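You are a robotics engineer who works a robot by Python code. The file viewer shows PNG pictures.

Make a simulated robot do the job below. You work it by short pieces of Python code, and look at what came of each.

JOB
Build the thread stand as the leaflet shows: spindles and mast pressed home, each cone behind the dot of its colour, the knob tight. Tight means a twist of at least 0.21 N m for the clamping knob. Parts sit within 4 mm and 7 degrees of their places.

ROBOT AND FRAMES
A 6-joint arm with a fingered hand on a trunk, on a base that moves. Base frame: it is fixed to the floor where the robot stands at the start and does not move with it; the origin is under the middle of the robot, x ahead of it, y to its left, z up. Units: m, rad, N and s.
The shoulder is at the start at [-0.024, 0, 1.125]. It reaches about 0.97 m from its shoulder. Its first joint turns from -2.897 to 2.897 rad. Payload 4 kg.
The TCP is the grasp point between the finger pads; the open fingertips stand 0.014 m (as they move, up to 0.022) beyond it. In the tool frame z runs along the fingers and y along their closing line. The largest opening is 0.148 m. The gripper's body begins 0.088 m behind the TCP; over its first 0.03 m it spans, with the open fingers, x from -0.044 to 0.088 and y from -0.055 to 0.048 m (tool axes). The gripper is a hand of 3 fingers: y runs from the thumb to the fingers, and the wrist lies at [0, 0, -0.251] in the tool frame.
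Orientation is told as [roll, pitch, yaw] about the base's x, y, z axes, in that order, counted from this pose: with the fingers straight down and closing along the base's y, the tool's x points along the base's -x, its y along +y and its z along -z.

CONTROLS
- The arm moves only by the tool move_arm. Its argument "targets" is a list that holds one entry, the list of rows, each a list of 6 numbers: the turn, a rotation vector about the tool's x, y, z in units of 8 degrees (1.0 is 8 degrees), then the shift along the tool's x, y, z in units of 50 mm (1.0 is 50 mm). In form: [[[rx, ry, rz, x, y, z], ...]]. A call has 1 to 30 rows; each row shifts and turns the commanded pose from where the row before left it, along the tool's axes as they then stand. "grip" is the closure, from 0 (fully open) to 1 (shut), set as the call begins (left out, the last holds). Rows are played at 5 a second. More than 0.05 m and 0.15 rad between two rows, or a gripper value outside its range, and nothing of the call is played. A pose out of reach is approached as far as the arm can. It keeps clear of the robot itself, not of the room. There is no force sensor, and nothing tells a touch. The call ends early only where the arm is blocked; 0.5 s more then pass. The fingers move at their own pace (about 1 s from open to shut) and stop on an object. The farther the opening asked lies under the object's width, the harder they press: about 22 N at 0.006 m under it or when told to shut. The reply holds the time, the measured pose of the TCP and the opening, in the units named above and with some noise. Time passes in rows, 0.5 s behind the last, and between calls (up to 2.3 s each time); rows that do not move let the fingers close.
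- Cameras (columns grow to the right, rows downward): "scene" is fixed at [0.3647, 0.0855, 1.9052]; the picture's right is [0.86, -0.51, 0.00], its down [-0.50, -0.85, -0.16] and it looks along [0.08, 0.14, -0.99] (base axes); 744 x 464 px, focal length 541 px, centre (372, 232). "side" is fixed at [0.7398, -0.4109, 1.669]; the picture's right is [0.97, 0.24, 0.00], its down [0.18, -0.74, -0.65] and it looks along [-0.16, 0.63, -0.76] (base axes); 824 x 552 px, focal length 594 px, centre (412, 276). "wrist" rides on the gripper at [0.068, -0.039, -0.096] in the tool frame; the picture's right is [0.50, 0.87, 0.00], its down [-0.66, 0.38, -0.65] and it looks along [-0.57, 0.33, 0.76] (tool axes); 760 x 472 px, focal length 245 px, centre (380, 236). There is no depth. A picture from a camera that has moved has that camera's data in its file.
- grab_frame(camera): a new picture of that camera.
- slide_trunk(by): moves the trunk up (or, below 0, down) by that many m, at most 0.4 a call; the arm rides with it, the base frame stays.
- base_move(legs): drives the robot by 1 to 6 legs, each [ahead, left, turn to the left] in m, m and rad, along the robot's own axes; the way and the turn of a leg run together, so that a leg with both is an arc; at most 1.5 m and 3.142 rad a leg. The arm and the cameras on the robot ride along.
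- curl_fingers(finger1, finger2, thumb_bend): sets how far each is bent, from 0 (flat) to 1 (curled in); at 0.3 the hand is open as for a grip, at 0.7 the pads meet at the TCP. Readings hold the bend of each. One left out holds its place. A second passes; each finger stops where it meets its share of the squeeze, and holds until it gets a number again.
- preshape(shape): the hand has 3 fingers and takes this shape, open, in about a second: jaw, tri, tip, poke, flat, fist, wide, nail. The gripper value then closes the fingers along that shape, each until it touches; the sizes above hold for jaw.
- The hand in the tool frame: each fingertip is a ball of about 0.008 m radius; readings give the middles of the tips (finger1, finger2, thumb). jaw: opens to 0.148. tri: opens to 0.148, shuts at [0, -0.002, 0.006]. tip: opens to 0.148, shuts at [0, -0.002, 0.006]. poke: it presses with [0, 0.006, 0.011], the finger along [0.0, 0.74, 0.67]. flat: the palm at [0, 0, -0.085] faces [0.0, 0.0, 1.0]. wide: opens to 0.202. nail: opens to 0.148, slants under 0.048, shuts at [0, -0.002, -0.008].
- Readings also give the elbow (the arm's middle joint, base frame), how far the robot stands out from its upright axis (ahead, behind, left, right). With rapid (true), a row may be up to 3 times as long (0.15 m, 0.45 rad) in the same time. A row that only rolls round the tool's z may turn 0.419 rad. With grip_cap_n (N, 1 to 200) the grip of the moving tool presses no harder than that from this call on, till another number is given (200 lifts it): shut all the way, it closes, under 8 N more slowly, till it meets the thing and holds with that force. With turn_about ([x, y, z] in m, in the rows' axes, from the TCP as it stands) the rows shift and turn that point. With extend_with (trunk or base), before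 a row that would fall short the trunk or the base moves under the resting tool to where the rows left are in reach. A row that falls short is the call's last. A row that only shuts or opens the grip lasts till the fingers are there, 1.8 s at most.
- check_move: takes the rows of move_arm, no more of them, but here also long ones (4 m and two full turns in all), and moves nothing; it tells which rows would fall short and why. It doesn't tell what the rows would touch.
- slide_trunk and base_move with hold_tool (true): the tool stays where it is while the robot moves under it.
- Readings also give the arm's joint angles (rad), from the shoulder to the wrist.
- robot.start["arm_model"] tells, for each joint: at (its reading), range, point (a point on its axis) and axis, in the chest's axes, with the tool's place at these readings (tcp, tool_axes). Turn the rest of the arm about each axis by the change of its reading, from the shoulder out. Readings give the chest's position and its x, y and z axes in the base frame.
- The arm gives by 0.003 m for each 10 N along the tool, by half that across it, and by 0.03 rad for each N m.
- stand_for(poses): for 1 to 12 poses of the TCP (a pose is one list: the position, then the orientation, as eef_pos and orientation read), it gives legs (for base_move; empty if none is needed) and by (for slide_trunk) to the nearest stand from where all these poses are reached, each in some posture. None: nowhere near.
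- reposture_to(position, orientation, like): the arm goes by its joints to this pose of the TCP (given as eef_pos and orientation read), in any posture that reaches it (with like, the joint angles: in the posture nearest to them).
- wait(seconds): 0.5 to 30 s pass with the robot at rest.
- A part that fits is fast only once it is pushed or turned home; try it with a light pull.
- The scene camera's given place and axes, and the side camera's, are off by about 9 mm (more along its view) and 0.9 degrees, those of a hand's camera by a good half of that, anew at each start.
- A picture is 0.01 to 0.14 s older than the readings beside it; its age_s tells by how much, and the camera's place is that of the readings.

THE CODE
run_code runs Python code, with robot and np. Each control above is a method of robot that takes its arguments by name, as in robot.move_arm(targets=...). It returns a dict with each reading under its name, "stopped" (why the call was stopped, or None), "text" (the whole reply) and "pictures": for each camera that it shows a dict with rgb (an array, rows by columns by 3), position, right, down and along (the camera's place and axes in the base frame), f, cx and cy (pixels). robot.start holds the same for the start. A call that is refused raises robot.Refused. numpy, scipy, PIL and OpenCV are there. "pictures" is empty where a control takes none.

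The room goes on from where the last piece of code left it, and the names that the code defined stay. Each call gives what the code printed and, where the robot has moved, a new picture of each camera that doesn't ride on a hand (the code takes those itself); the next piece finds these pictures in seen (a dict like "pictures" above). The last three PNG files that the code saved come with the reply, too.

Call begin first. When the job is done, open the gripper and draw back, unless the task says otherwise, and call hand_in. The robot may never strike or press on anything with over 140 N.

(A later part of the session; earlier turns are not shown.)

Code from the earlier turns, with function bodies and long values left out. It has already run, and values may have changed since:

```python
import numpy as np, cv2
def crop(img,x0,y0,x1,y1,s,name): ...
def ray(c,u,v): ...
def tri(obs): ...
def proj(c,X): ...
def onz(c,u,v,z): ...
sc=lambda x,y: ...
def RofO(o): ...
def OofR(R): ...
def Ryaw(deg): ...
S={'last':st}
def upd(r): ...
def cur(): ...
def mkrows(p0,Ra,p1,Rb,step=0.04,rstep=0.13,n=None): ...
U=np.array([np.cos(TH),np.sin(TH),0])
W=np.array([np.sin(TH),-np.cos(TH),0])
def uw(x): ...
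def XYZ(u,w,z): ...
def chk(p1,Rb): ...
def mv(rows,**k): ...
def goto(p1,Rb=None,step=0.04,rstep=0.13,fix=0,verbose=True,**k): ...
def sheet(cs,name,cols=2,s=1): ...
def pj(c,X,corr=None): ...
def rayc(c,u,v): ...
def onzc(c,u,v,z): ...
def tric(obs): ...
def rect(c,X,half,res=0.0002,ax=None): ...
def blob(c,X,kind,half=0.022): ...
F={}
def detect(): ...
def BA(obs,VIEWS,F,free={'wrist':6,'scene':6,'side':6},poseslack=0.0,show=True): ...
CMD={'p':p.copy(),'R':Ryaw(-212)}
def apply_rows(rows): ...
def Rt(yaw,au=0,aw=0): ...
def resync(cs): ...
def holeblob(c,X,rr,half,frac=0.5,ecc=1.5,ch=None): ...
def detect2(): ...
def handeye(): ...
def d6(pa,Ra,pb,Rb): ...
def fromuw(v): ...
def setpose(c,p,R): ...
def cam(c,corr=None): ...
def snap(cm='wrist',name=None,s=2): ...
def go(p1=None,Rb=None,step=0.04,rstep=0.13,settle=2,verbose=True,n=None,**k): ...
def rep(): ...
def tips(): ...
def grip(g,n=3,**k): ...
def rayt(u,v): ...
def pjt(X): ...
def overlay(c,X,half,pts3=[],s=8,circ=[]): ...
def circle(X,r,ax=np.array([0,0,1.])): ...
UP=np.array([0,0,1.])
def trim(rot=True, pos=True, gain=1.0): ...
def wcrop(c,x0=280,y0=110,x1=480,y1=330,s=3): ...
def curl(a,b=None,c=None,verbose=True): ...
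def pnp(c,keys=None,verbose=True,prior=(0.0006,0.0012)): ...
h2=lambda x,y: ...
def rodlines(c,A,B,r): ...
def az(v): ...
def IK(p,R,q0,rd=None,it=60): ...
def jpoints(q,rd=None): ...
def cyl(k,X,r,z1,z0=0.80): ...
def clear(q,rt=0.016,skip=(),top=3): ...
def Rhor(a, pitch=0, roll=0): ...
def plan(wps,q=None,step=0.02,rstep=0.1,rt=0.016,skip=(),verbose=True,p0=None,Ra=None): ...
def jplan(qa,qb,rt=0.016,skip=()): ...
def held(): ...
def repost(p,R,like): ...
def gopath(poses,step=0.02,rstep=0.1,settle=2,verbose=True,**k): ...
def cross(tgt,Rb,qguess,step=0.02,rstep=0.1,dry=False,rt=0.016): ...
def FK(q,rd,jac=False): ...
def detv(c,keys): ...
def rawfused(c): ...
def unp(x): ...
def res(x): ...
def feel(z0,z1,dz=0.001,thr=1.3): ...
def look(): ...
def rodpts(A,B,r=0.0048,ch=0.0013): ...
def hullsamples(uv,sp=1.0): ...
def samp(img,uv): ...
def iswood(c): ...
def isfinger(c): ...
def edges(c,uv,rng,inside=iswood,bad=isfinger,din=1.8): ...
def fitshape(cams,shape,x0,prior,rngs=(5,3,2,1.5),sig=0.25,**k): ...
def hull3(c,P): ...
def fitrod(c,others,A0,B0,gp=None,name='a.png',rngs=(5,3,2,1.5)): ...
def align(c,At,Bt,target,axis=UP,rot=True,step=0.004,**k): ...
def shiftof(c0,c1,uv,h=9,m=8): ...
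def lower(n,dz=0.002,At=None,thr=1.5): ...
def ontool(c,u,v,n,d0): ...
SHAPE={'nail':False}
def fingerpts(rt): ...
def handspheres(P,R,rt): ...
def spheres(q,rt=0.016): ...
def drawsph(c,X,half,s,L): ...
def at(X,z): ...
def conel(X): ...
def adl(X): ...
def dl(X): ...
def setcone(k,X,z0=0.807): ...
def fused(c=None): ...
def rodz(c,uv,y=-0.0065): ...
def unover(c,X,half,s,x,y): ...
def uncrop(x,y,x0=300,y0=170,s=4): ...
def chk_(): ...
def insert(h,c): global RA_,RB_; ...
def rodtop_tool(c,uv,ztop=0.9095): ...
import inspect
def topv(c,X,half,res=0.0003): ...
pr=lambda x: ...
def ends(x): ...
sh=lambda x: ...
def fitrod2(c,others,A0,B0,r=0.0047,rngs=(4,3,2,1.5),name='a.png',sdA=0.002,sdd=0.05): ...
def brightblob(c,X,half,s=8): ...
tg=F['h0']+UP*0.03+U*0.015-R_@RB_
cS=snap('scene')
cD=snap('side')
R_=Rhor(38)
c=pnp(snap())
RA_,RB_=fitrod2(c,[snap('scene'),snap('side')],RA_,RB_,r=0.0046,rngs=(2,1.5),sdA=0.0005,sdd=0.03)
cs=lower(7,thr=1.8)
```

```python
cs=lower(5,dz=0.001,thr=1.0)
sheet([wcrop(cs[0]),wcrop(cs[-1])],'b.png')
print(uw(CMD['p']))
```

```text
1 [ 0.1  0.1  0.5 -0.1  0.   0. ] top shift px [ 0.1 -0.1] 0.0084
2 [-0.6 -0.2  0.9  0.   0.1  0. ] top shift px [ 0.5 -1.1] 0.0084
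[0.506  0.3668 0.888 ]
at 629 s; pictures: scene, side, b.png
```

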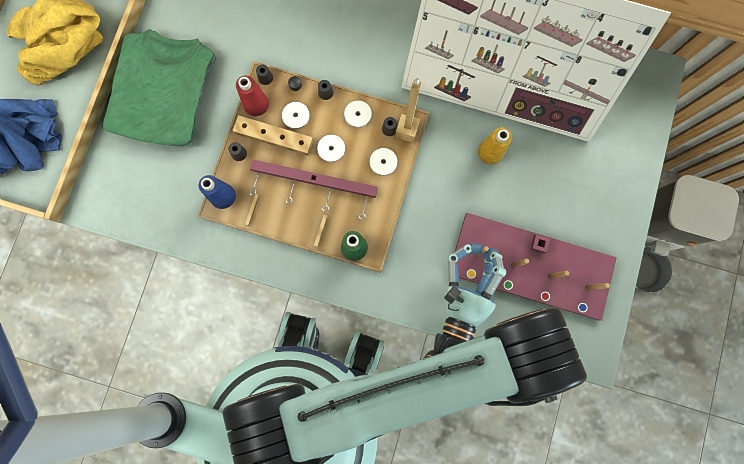

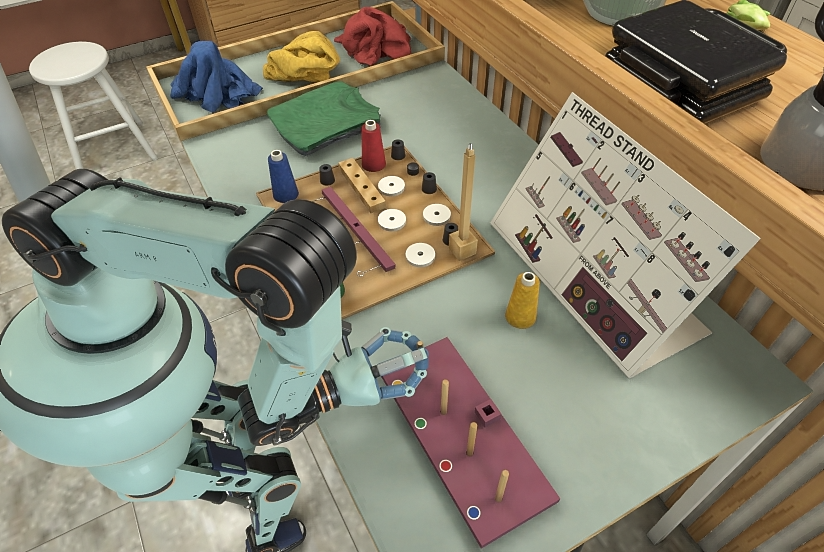

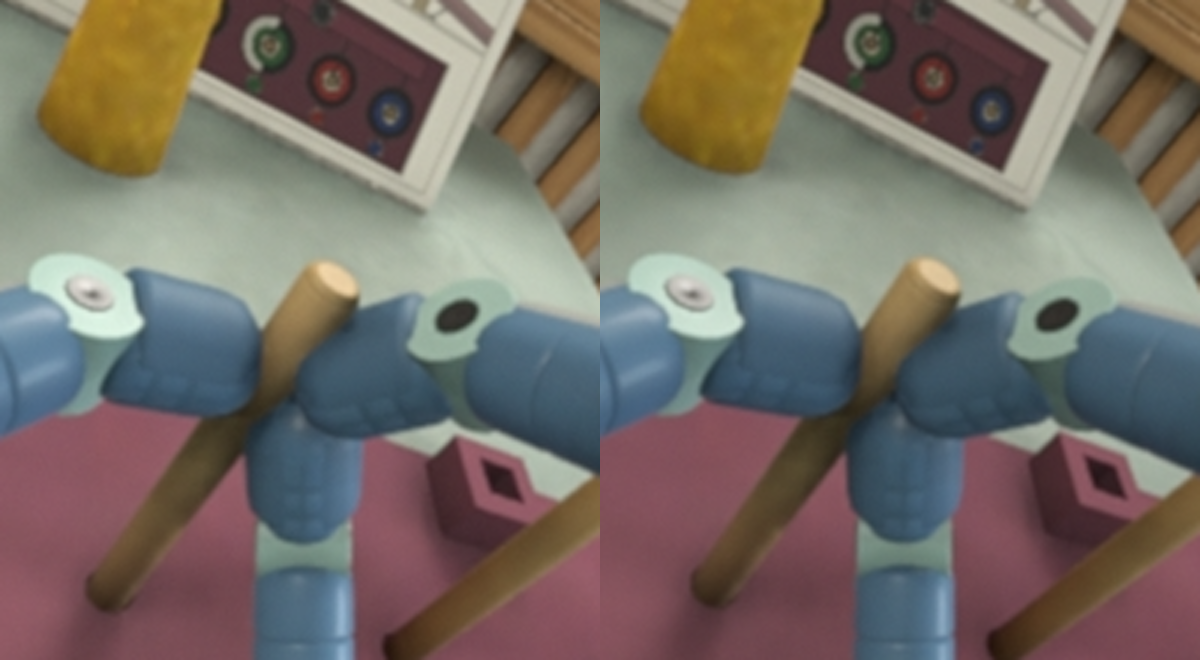

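```python
go(CMD['p']+UP*0.0015,step=0.002,verbose=False)
grip(0.8,n=5)
go(CMD['p']-CMD['R'][:,2]*0.022+UP*0.003,step=0.008)
cyl('P0',F['h0'],0.005,0.91)
w3=[(at(CMD['p'],0.95),None),(XYZ(0.51,0.365,1.0),Rhor(45)),(XYZ(0.56,0.40,1.06),Rhor(40)),(XYZ(0.58,0.55,1.08),Rhor(2))]
plan(w3,rt=0.024)
```

```text
grip 0.8 open 0.0293 bend [0.67, 0.67, 0.55] tips [[20.5, 10.5, -8.2], [-20.4, 12.0, -8.8], [-0.5, -22.5, -7.6]]
at [0.4843 0.3665 0.8917] err [ 0.2  1.6 -1. ] [0.13 0.12 0.01] open 0.0291
[0.484 0.365 0.95 ] q [ 1.07  0.94  2.45 -1.03 -1.83  1.37] ikerr 0.0 dq 0.06 [(('f1', 'P0'), 18), (('f2', 'P0'), 19), (('f0', 'P0'), 27)]
[0.51  0.365 1.   ] q [ 1.06  0.77  2.41 -1.11 -1.72  1.53] ikerr 0.0 dq 0.06 [(('f1', 'P0'), 27), (('f1', 'P1'), 45), (('f2', 'P0'), 52)]
[0.56 0.4  1.06] q [ 0.97  0.58  2.35 -0.92 -1.58  1.74] ikerr 0.0 dq 0.05 [(('f1', 'P1'), 50), (('f1', 'P0'), 55), (('f2', 'P0'), 94)]
[0.58 0.55 1.08] q [ 0.81  0.55  2.21 -0.1  -1.29  1.69] ikerr 0.0 dq 0.11 [(('f1', 'P1'), 87), (('f1', 'P2'), 99), (('f1', 'P0'), 115)]
at 633 s; pictures: scene, side
```

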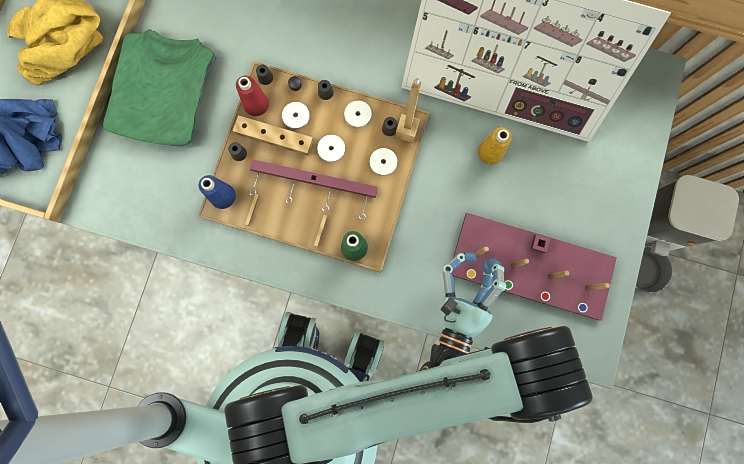

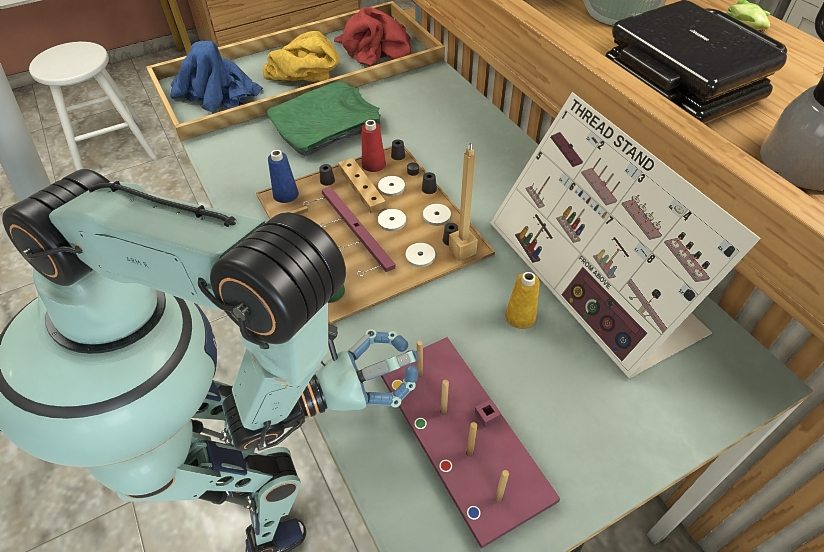

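```python
gopath(w3[:2],step=0.015);LV=[snap()]
gopath(w3[2:],step=0.025);LV.append(snap())
cross(XYZ(0.60,0.48,1.07),Ryaw(-175),[0.68,0.6,0,1.3,0.1,1.1,1.49],step=0.03,rstep=0.12)
r=upd(robot.preshape(shape='wide'));SHAPE['nail']=False
grip(0.0,n=4)
c=snap(name='a.png')
```

```text
at [0.5098 0.3666 0.9992] err [-0.2  1.6 -0.8] [ 0.08 -0.39 -0.  ] open 0.0291
at [0.5795 0.5501 1.0783] err [-0.5  0.1 -1.7] [ 0.15  0.1  -0.18] open 0.0291
[[0.579, 0.549, 1.078], [0.609, 0.583, 1.038], [0.626, 0.598, 1.01], [0.633, 0.594, 0.997], [0.631, 0.57, 1.002], [0.62, 0.53, 1.026], [0.6, 0.48, 1.07]]
[(('f1', 'P3'), 87), (('f1', 'P2'), 98), (('hand', 'P2'), 117), (('hand', 'P1'), 124)]
at [0.6306 0.6001 1.0029] err [ 0.7  1.2 -0.3] [ 0.11 -0.16 -0.06] open 0.0291
[0.763, 0.572, 0.0, 1.799, -0.017, -0.274, 1.618]
at [0.6327 0.5802 0.9982] err [ 0.3  1.2 -0.2] [-0.13  0.24 -0.03] open 0.0291
[0.74, 0.576, 0.0, 1.585, 0.021, 0.272, 1.58]
at [0.6    0.4798 1.0695] err [ 0.  -0.2 -0.5] [ 0.11  0.03 -0.12] open 0.0291
[0.7, 0.588, 0.0, 1.189, 0.093, 1.265, 1.506]
grip 0.0 open 0.2014 bend [0.04, 0.05, 0.0] tips [[96.0, 56.0, -12.0], [-95.1, 54.5, -11.6], [-0.5, -109.5, -14.7]]
at 646 s; pictures: scene, side, a.png
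```

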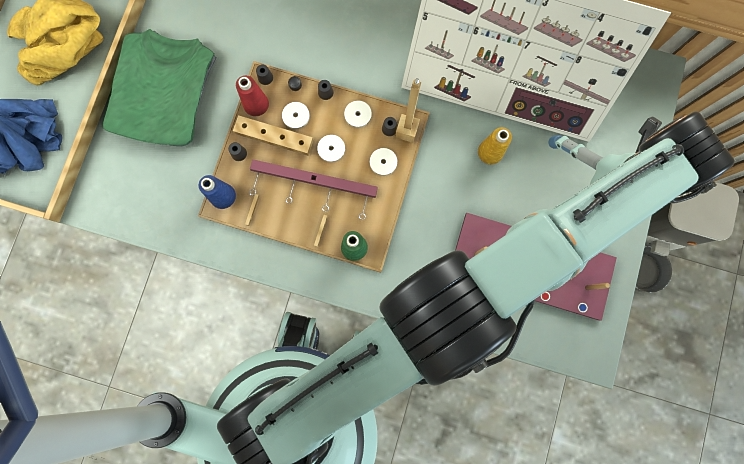

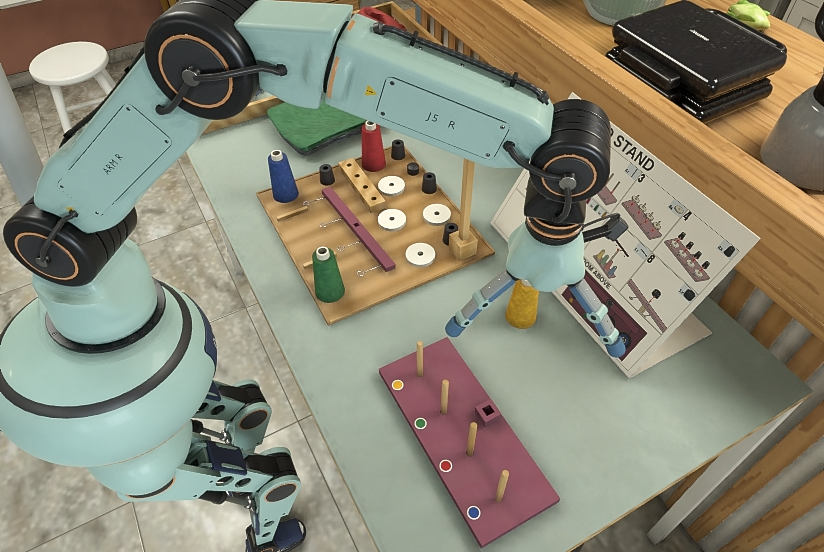

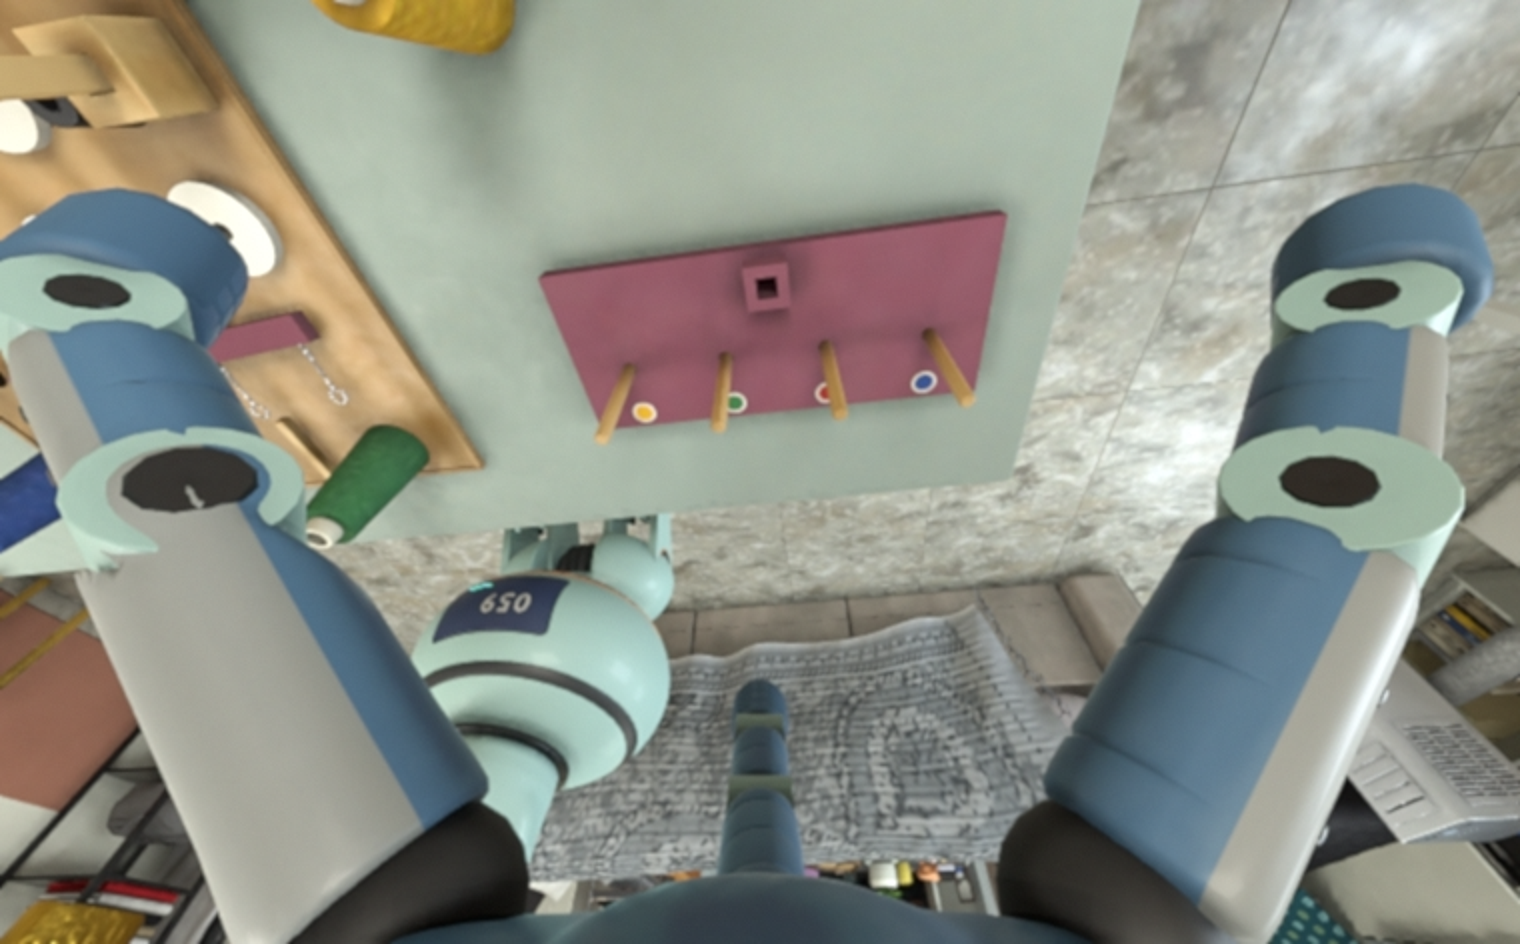

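```python
SV=[pnp(c)]
grip(0.5,n=3)
gopath([(XYZ(0.52,0.44,1.02),Ryaw(-80)),(at(F['h0'],1.0),Ryaw(13))],step=0.03,rstep=0.14)
grip(0.0,n=4);trim()
go(at(F['h0'],0.94),Ryaw(13),step=0.02);SV.append(pnp(snap()))
go(at(F['h0'],0.87),step=0.015);SV.append(pnp(snap()));trim(gain=0.7)
go(at(F['h0'],0.84),Ryaw(13),step=0.01);c=pnp(snap(name='a.png'));SV.append(c)
print(S['last']['joint angles'],held())
```

```text
pnp ['d0', 'd3', 'h3'] shift [ 1.23 -0.33  1.02] rot [0.07 0.04 0.02] max px 0.55
grip 0.5 open 0.1008 bend [0.43, 0.43, 0.43] tips [[50.4, 28.8, 6.2], [-50.6, 28.6, 5.4], [0.2, -57.6, 6.2]]
at [0.502  0.3601 0.999 ] err [ 0.2 -0.4 -1. ] [-0.2   0.13  0.01] open 0.1008
grip 0.0 open 0.1983 bend [0.07, 0.06, 0.0] tips [[94.0, 54.1, -11.0], [-94.2, 54.7, -11.4], [0.0, -107.4, -13.5]]
at [0.501  0.3607 0.9392] err [-0.8  0.2 -0.8] [-0.05 -0.1  -0.02] open 0.1983
pnp ['d0', 'd1', 'd2', 'd3'] shift [ 0.62 -0.35  0.23] rot [-0.02  0.01  0.  ] max px 0.03
at [0.5011 0.3613 0.8694] err [-0.7  0.8 -0.6] [-0.09 -0.06 -0.03] open 0.1983
pnp ['d0', 'd1'] shift [ 0.9  -0.76  0.62] rot [ 0.01  0.   -0.04] max px 0.02
at [0.5013 0.3596 0.8393] err [-0.4 -0.9 -0.7] [-0.02 -0.14 -0.01] open 0.1983
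pnp ['d0', 'd1'] shift [ 0.23 -0.33  0.76] rot [ 0.   -0.01 -0.04] max px 0.02
[0.595, 0.599, 0.0, 1.979, 0.164, 0.461, -1.791] (0.1983, [[94.0, 54.1, -11.0], [-94.2, 54.7, -11.4], [0.0, -107.4, -13.5]])
at 660 s; pictures: scene, side, a.png
```

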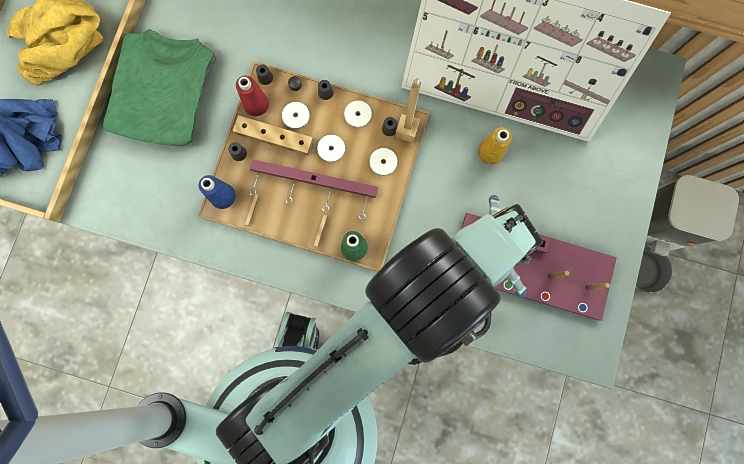

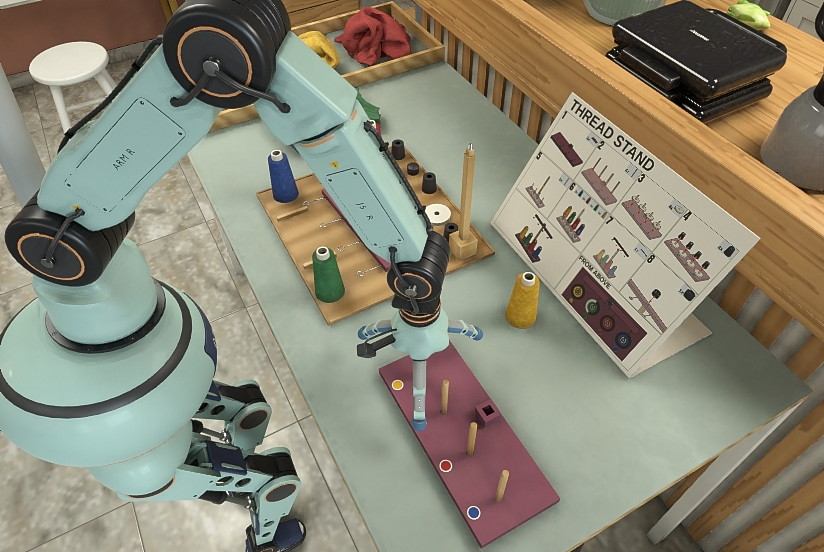

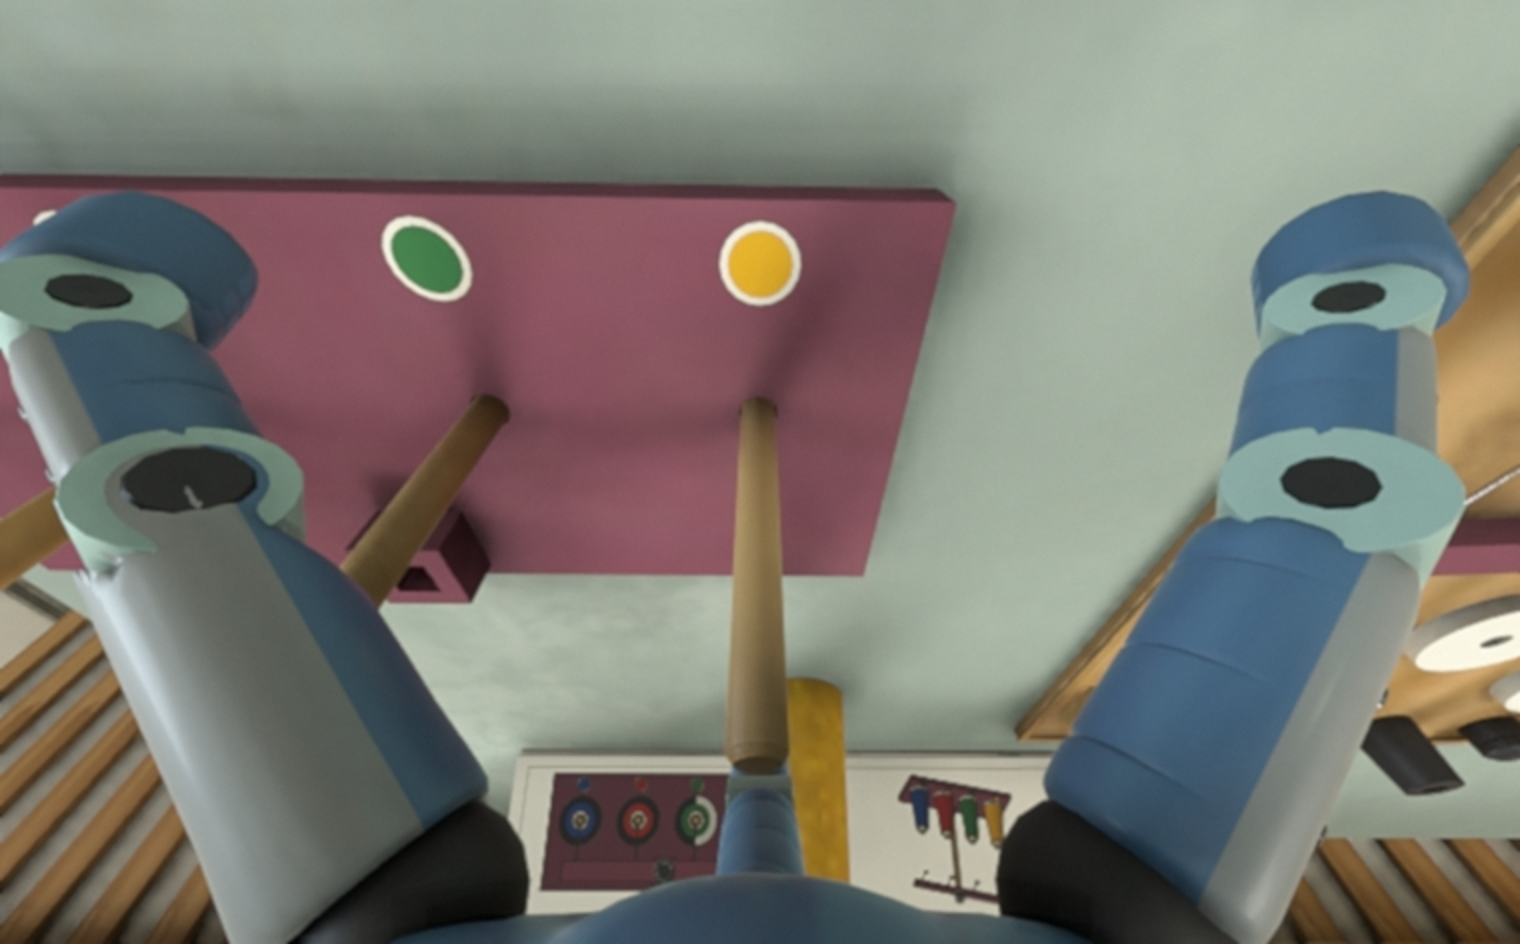

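```python
DOTS=['d0','d1','d2','d3']
def vis():
    c=pnp(snap(),DOTS,verbose=False);return c,d6(*c['tool'],CMD['p'],CMD['R'])
def press(z0,emax,dz=0.001,zmin=0.80):
    P=CMD['p'].copy();P[2]=z0;go(P.copy(),step=0.005,verbose=False);c,e0=vis();cs=[c]
    while P[2]>zmin:
        P[2]-=dz;r=go(P.copy(),step=0.005,verbose=False,settle=1);c,e=vis();cs.append(c)
        print(round(P[2],4),'z',round(c['tool'][0][2],4),np.round(e-e0,1))
        if r.get('stopped') or (e-e0)[2]>emax or np.abs((e-e0)[:2]).max()>3: break
    return cs
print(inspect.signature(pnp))
cs=press(0.829,9)
sheet([cs[0],cs[-1]],'a.png')
```

```text
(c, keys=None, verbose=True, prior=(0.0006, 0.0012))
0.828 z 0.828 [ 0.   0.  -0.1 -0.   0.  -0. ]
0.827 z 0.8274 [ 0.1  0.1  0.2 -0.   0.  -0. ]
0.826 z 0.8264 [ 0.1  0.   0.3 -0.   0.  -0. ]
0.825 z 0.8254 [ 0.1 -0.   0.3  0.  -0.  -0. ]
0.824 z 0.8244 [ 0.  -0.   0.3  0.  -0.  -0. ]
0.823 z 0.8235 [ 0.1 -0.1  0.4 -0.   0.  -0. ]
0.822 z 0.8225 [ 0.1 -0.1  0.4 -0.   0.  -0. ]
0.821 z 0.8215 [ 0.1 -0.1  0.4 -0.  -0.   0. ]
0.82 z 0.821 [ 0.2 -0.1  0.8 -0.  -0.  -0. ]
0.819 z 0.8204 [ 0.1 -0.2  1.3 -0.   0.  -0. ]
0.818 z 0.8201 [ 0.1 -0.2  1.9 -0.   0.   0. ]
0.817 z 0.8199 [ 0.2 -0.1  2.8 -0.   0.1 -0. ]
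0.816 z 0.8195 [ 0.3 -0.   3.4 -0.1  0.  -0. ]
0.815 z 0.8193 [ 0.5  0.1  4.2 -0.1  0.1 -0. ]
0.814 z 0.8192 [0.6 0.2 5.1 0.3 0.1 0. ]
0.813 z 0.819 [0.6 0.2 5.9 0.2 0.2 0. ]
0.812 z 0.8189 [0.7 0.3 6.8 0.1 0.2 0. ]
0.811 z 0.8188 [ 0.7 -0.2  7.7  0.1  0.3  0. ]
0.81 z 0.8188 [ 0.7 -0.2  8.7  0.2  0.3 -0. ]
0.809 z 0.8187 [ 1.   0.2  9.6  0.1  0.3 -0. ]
at 671 s; pictures: scene, side, a.png
```

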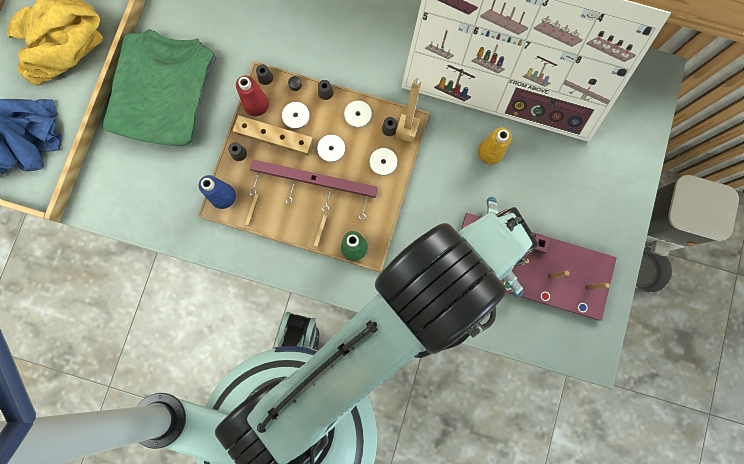

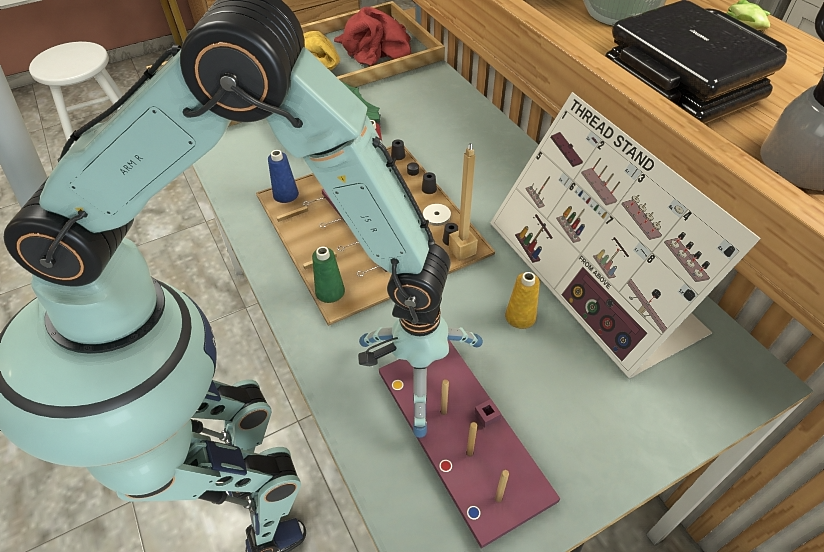

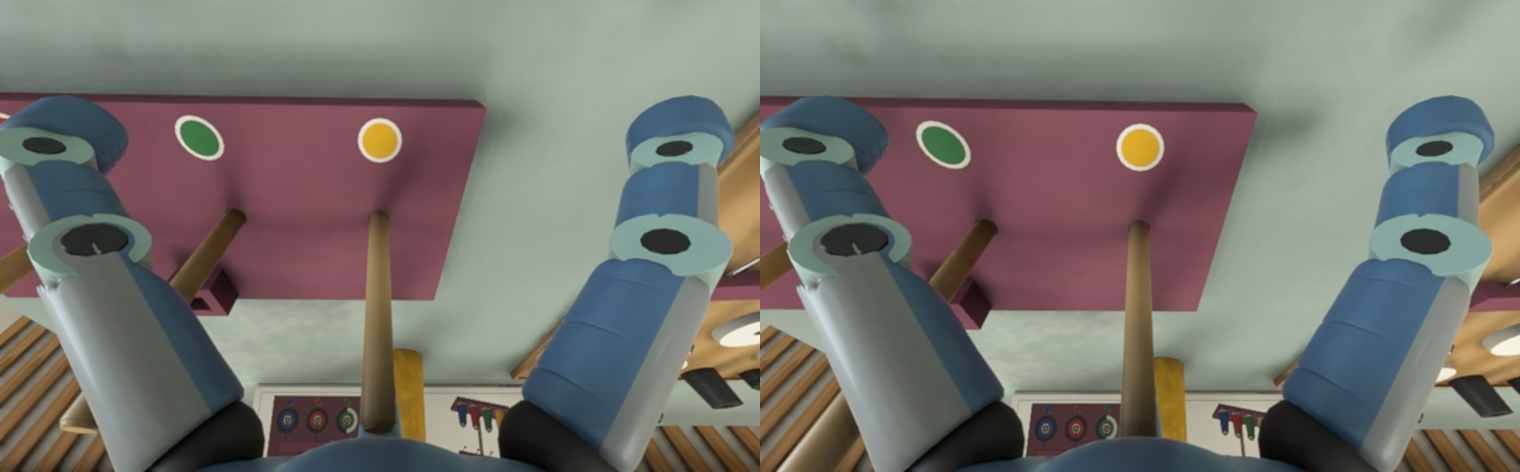

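```python
go(at(CMD['p'],0.84),step=0.005);c2,e=vis()
def toprod(cams,h,z0=0.909,name=None):
    X=F[h]
    sh=lambda x:rodpts(np.r_[x[0],x[1],x[2]],X-UP*0.0,0.0046)
    x0=np.r_[X[:2],z0]
    x,n,sd,ED=fitshape(cams,sh,x0,lambda x:list((x-x0)/0.002),(5,3,2,1.5))
    print(h,'top',uw(x),'off',np.round(uw(x-X)*1000,2),n,np.round(sd*1000,2));return x,sh(x)
xa,Pa=toprod([SV[-1],SV[-2]],'h0');xb,Pb=toprod([c2],'h0')
sheet([overlay(SV[-1],xa,30,[hull3(SV[-1],Pa)],s=10),overlay(c2,xa,30,[hull3(c2,Pa)],s=10)],'a.png')
```

```text
at [0.5018 0.3602 0.8397] err [ 0.  -0.3 -0.3] [ 0.28 -0.05  0.06] open 0.1983
h0 top [0.4928 0.3608 0.9132] off [-8.95  0.23 96.01] [271, 202] [0.17 0.16 0.07]
h0 top [0.4968 0.3606 0.9119] off [-4.94  0.07 94.68] [286] [0.19 0.18 0.07]
at 673 s; pictures: scene, side, a.png
```

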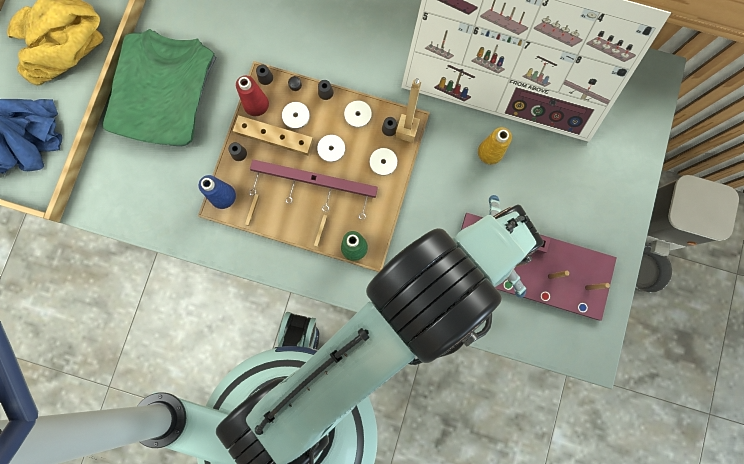

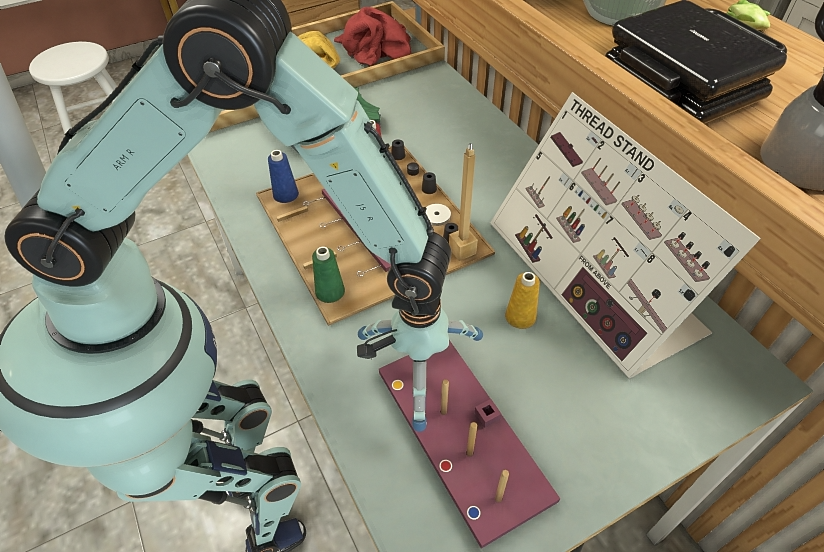

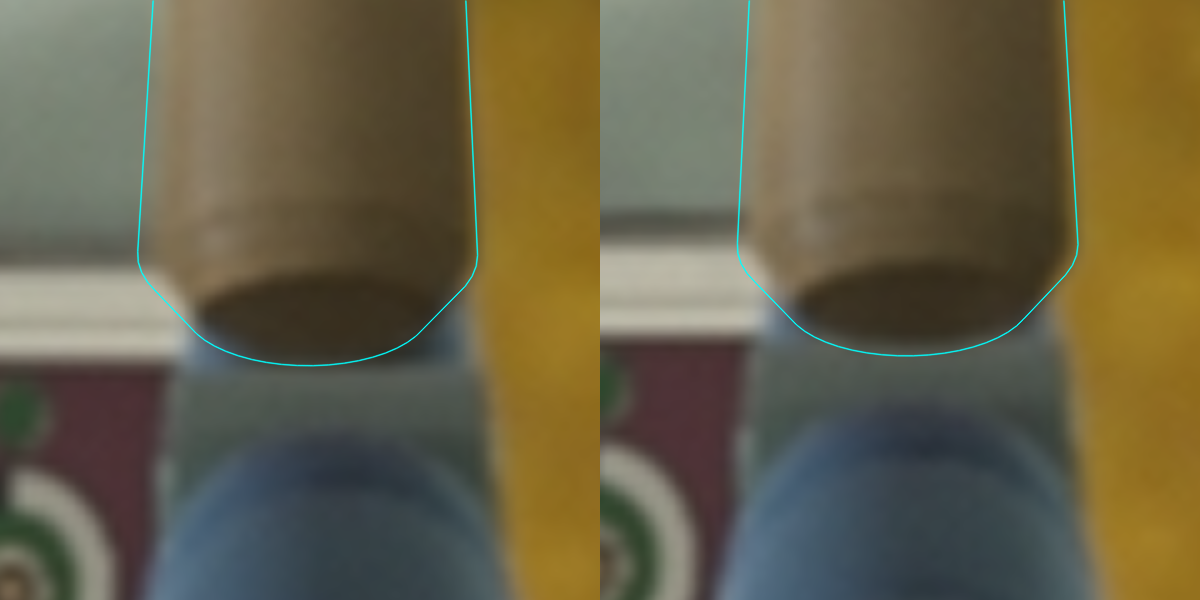

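```python
go(at(F['h0'],0.95),Ryaw(13),step=0.02)
upd(robot.preshape(shape='tri'));grip(0.8,n=5,grip_cap_n=2)
trim(gain=0.7);go(at(F['h0'],0.899),Ryaw(13),step=0.01)
c0,e=vis();print(np.round(e,2))
go(CMD['p']-fromuw(np.r_[e[:2],0])/1000,verbose=False)
c0,e=vis()
grip(1.0,n=12,grip_cap_n=2);c1,e1=vis()
go(CMD['p']+UP*0.004,step=0.001);c2,e2=vis();print(np.round(e2-e1,2),held())
sheet([wcrop(k,300,170,460,330,4) for k in (c0,c1,c2)],'a.png',cols=3)
```

```text
at [0.5023 0.3607 0.95  ] err [0.5 0.1 0. ] [ 0.21 -0.01  0.07] open 0.1983
grip 0.8 open 0.028 bend [0.62, 0.62, 0.62] tips [[20.2, 10.2, 5.5], [-19.7, 11.2, 5.8], [-0.2, -22.9, 5.9]]
at [0.5021 0.361  0.898 ] err [ 0.4  0.4 -1. ] [-0.13  0.04 -0.08] open 0.028
[ 0.77  0.24 -0.28 -0.13  0.04 -0.01]
grip 1.0 open 0.0052 bend [0.68, 0.68, 0.69] tips [[11.0, 5.2, 6.4], [-9.6, 4.7, 6.4], [0.1, -11.0, 5.7]]
at [0.5017 0.361  0.902 ] err [ 0.7  0.7 -1. ] [-0.14  0.07 -0.06] open 0.0037
[-0.55  0.13  0.02  0.    0.02  0.  ] (0.0037, [[11.0, 4.0, 7.5], [-9.6, 4.7, 6.4], [0.1, -11.0, 5.7]])
at 686 s; pictures: scene, side, a.png
```

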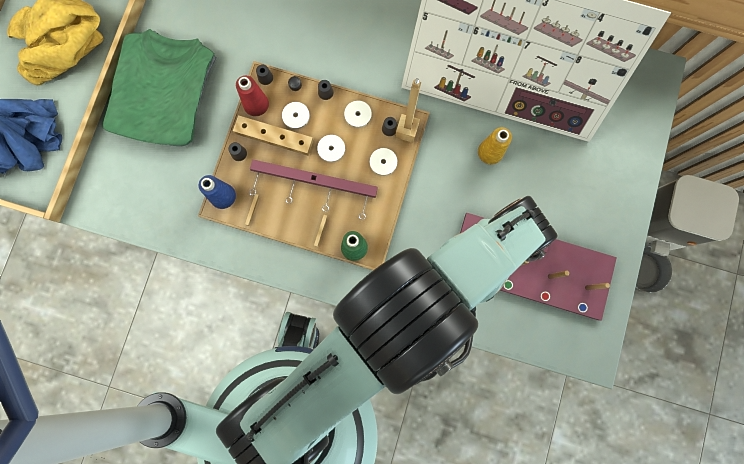

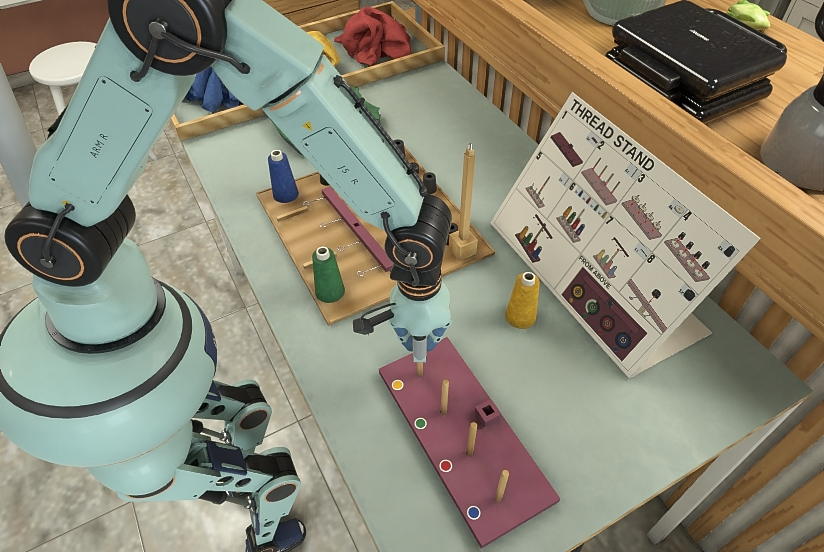

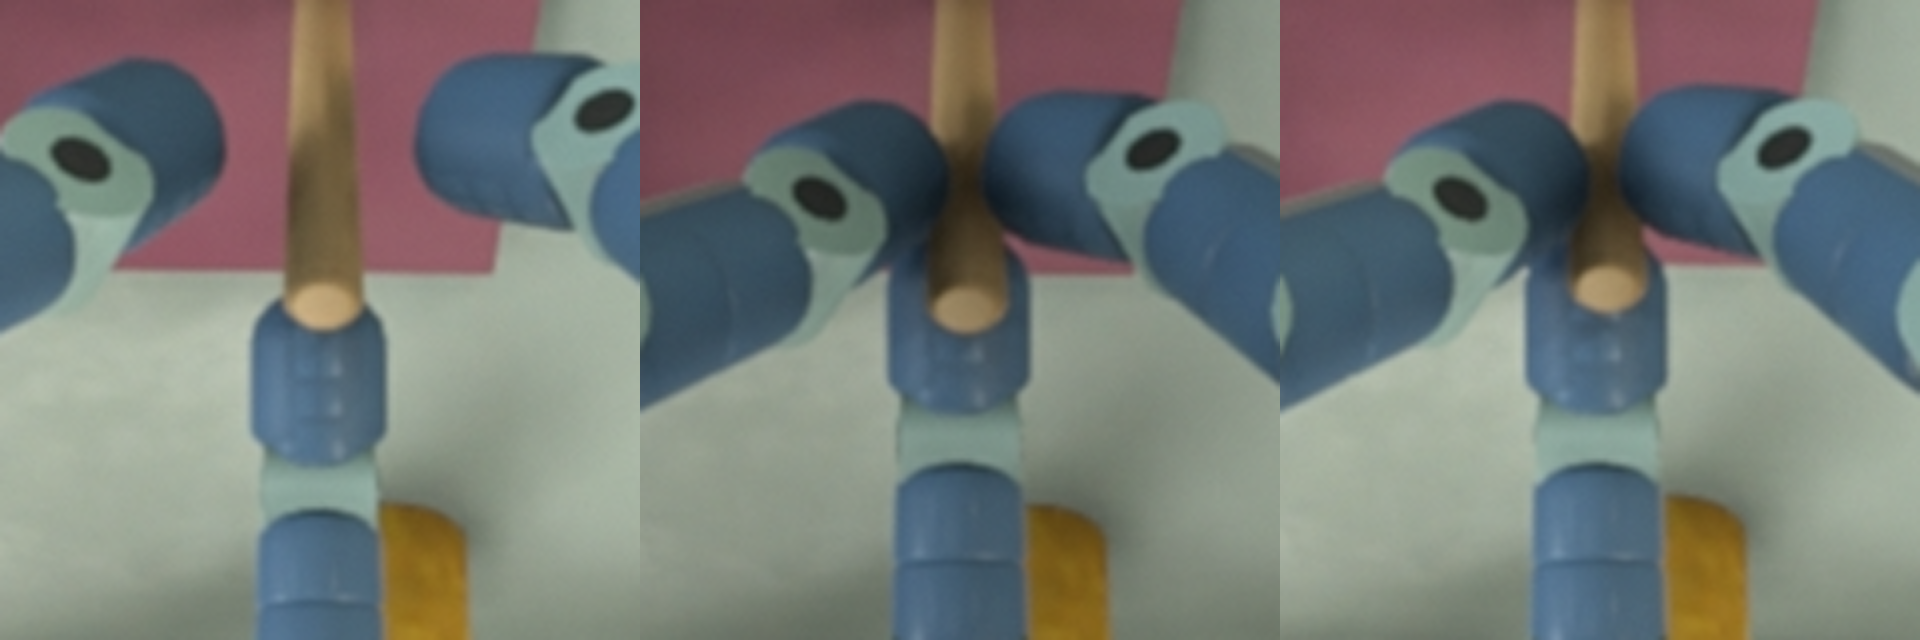

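```python
def pulltest(h,cap=2,z=0.899,name='a.png',yaw=13):
    go(at(F[h],0.95),Ryaw(yaw),step=0.025,verbose=False);trim(gain=0.7);go(at(F[h],z+0.025),Ryaw(yaw),step=0.01,verbose=False)
    c0,e=vis();go(at(F[h],z)-fromuw(e[:3])/1000,step=0.008,verbose=False)
    c0,e=vis();grip(1.0,n=12,grip_cap_n=cap);c1,e1=vis()
    go(CMD['p']+UP*0.004,step=0.001,verbose=False);c2,e2=vis()
    t1=brightblob(c1,at(F[h],0.909),16);t2=brightblob(c2,at(F[h],0.909),16)
    print(h,'top px',np.round(t1,1),np.round(t2,1),'if fixed',np.round(pj(c2,at(F[h],0.909))-pj(c1,at(F[h],0.909)),1),np.round(e2-e1,2))
    go(CMD['p']-UP*0.004,step=0.001,verbose=False);grip(0.8,n=5)
    go(at(CMD['p'],0.95),step=0.015,verbose=False)
    ims=[wcrop(k,300,170,460,330,3) for k in (c0,c1,c2)]
    if name: sheet(ims,name,cols=3)
    return ims
grip(0.8,n=5);go(at(CMD['p'],0.95),step=0.015)
_=pulltest('h1')
```

```text
grip 0.8 open 0.0291 bend [0.62, 0.62, 0.62] tips [[19.9, 11.5, 5.9], [-19.7, 10.5, 6.1], [0.2, -22.9, 6.1]]
at [0.5025 0.3613 0.9501] err [1.5 1.  0.1] [-0.17  0.08 -0.03] open 0.0291
grip 1.0 open 0.0044 bend [0.68, 0.68, 0.68] tips [[9.9, 5.5, 5.6], [-9.9, 5.4, 7.0], [0.2, -11.4, 6.9]]
h1 top px [378.8 246. ] [378.9 242.2] if fixed [-0.5 -3.8] [-0.   -0.28 -1.26  0.01 -0.01 -0.  ]
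grip 0.8 open 0.029 bend [0.62, 0.62, 0.62] tips [[19.8, 10.8, 6.0], [-19.0, 10.8, 6.3], [-0.3, -22.8, 6.9]]
at 703 s; pictures: scene, side, a.png
```

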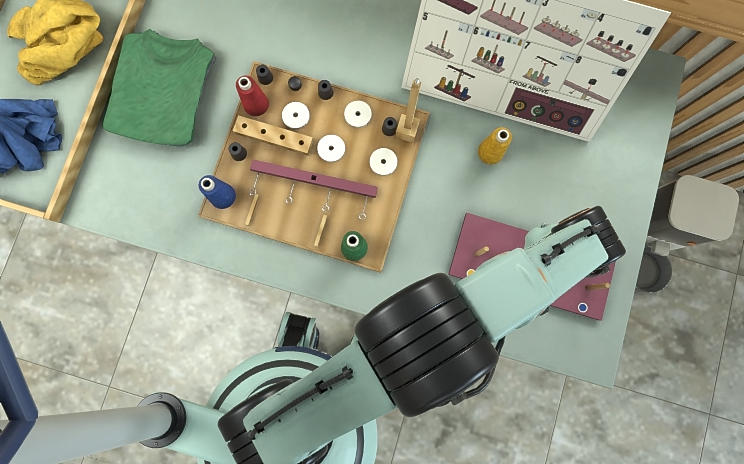

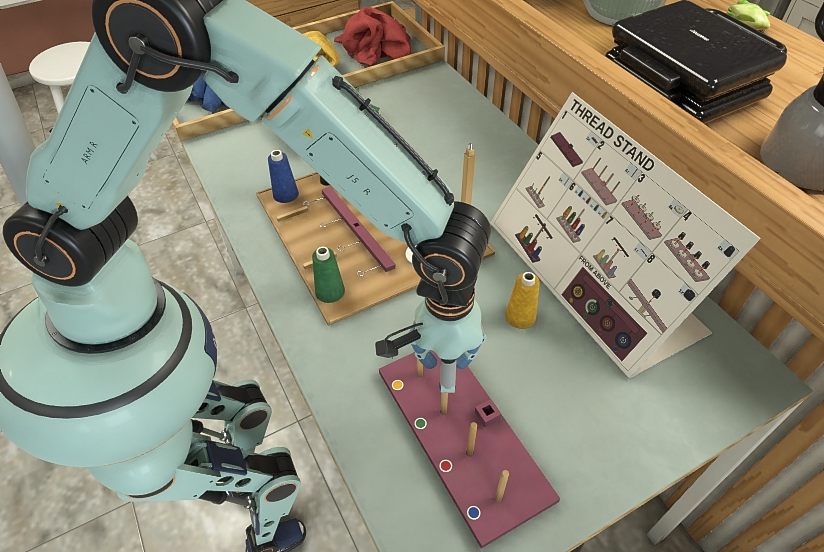

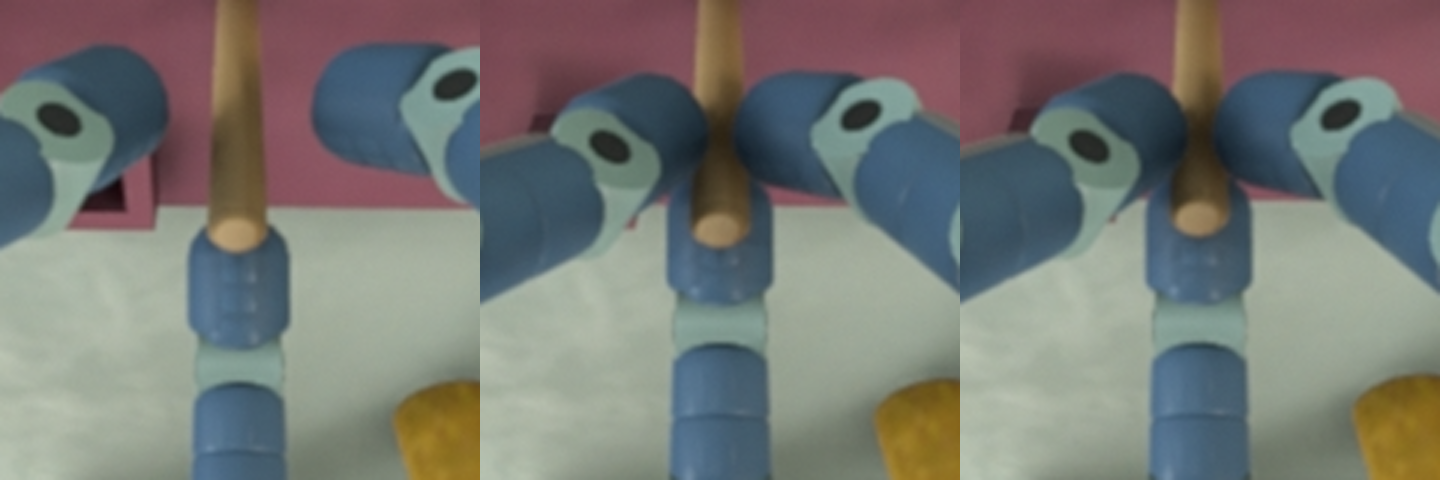

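```python
go(at(F['h1'],1.0),Ryaw(13),step=0.02,verbose=False)
upd(robot.preshape(shape='wide'));grip(0.0,n=4,grip_cap_n=200)
def presspin(h,emax=12):
    go(at(F[h],1.0),Ryaw(13),step=0.025,verbose=False);go(at(F[h],0.87),Ryaw(13),step=0.02,verbose=False);trim(gain=0.7)
    go(at(F[h],0.84),Ryaw(13),step=0.01,verbose=False);c0,e=vis()
    go(at(F[h],0.83)-fromuw(e[:3])/1000,step=0.005,verbose=False);ca,e=vis();print(h,np.round(e,1))
    cs=press(CMD['p'][2]-0.004,emax,dz=0.002)
    go(at(CMD['p'],ca['cmd'][0][2]),step=0.005,verbose=False);cb,e=vis()
    go(at(CMD['p'],1.0),step=0.025,verbose=False)
    X=at(F[h],0.909)
    return [overlay(k,X,24,[circle(X,0.0037)],s=10) for k in (ca,cb)]
ims=presspin('h1');sheet(ims,'a.png')
```

```text
grip 0.0 open 0.2021 bend [0.05, 0.04, 0.0] tips [[95.4, 55.4, -10.5], [-95.5, 55.6, -12.0], [-0.2, -109.3, -12.4]]
h1 [-0.7 -0.2  0.5 -0.2  0.1  0. ]
0.8236 z 0.824 [-0.   0.  -0.1  0.   0.  -0. ]
0.8216 z 0.8219 [ 0.   0.1 -0.2  0.   0.  -0. ]
0.8196 z 0.8206 [ 0.1  0.   0.5  0.   0.  -0. ]
0.8176 z 0.8199 [ 0.1  0.   1.8 -0.   0.   0. ]
0.8156 z 0.8196 [ 0.2  0.1  3.5 -0.   0.1  0. ]
0.8136 z 0.8192 [ 0.4  0.4  5.1 -0.1  0.2  0. ]
0.8116 z 0.8189 [ 0.9  0.2  6.8 -0.1  0.2  0. ]
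0.8096 z 0.8187 [ 0.9  0.1  8.6 -0.2  0.3  0. ]
0.8076 z 0.8186 [ 0.8  0.5 10.5 -0.2  0.3  0. ]
0.8056 z 0.8185 [ 1.   1.  12.4 -0.3  0.4  0. ]
at 720 s; pictures: scene, side, a.png
```

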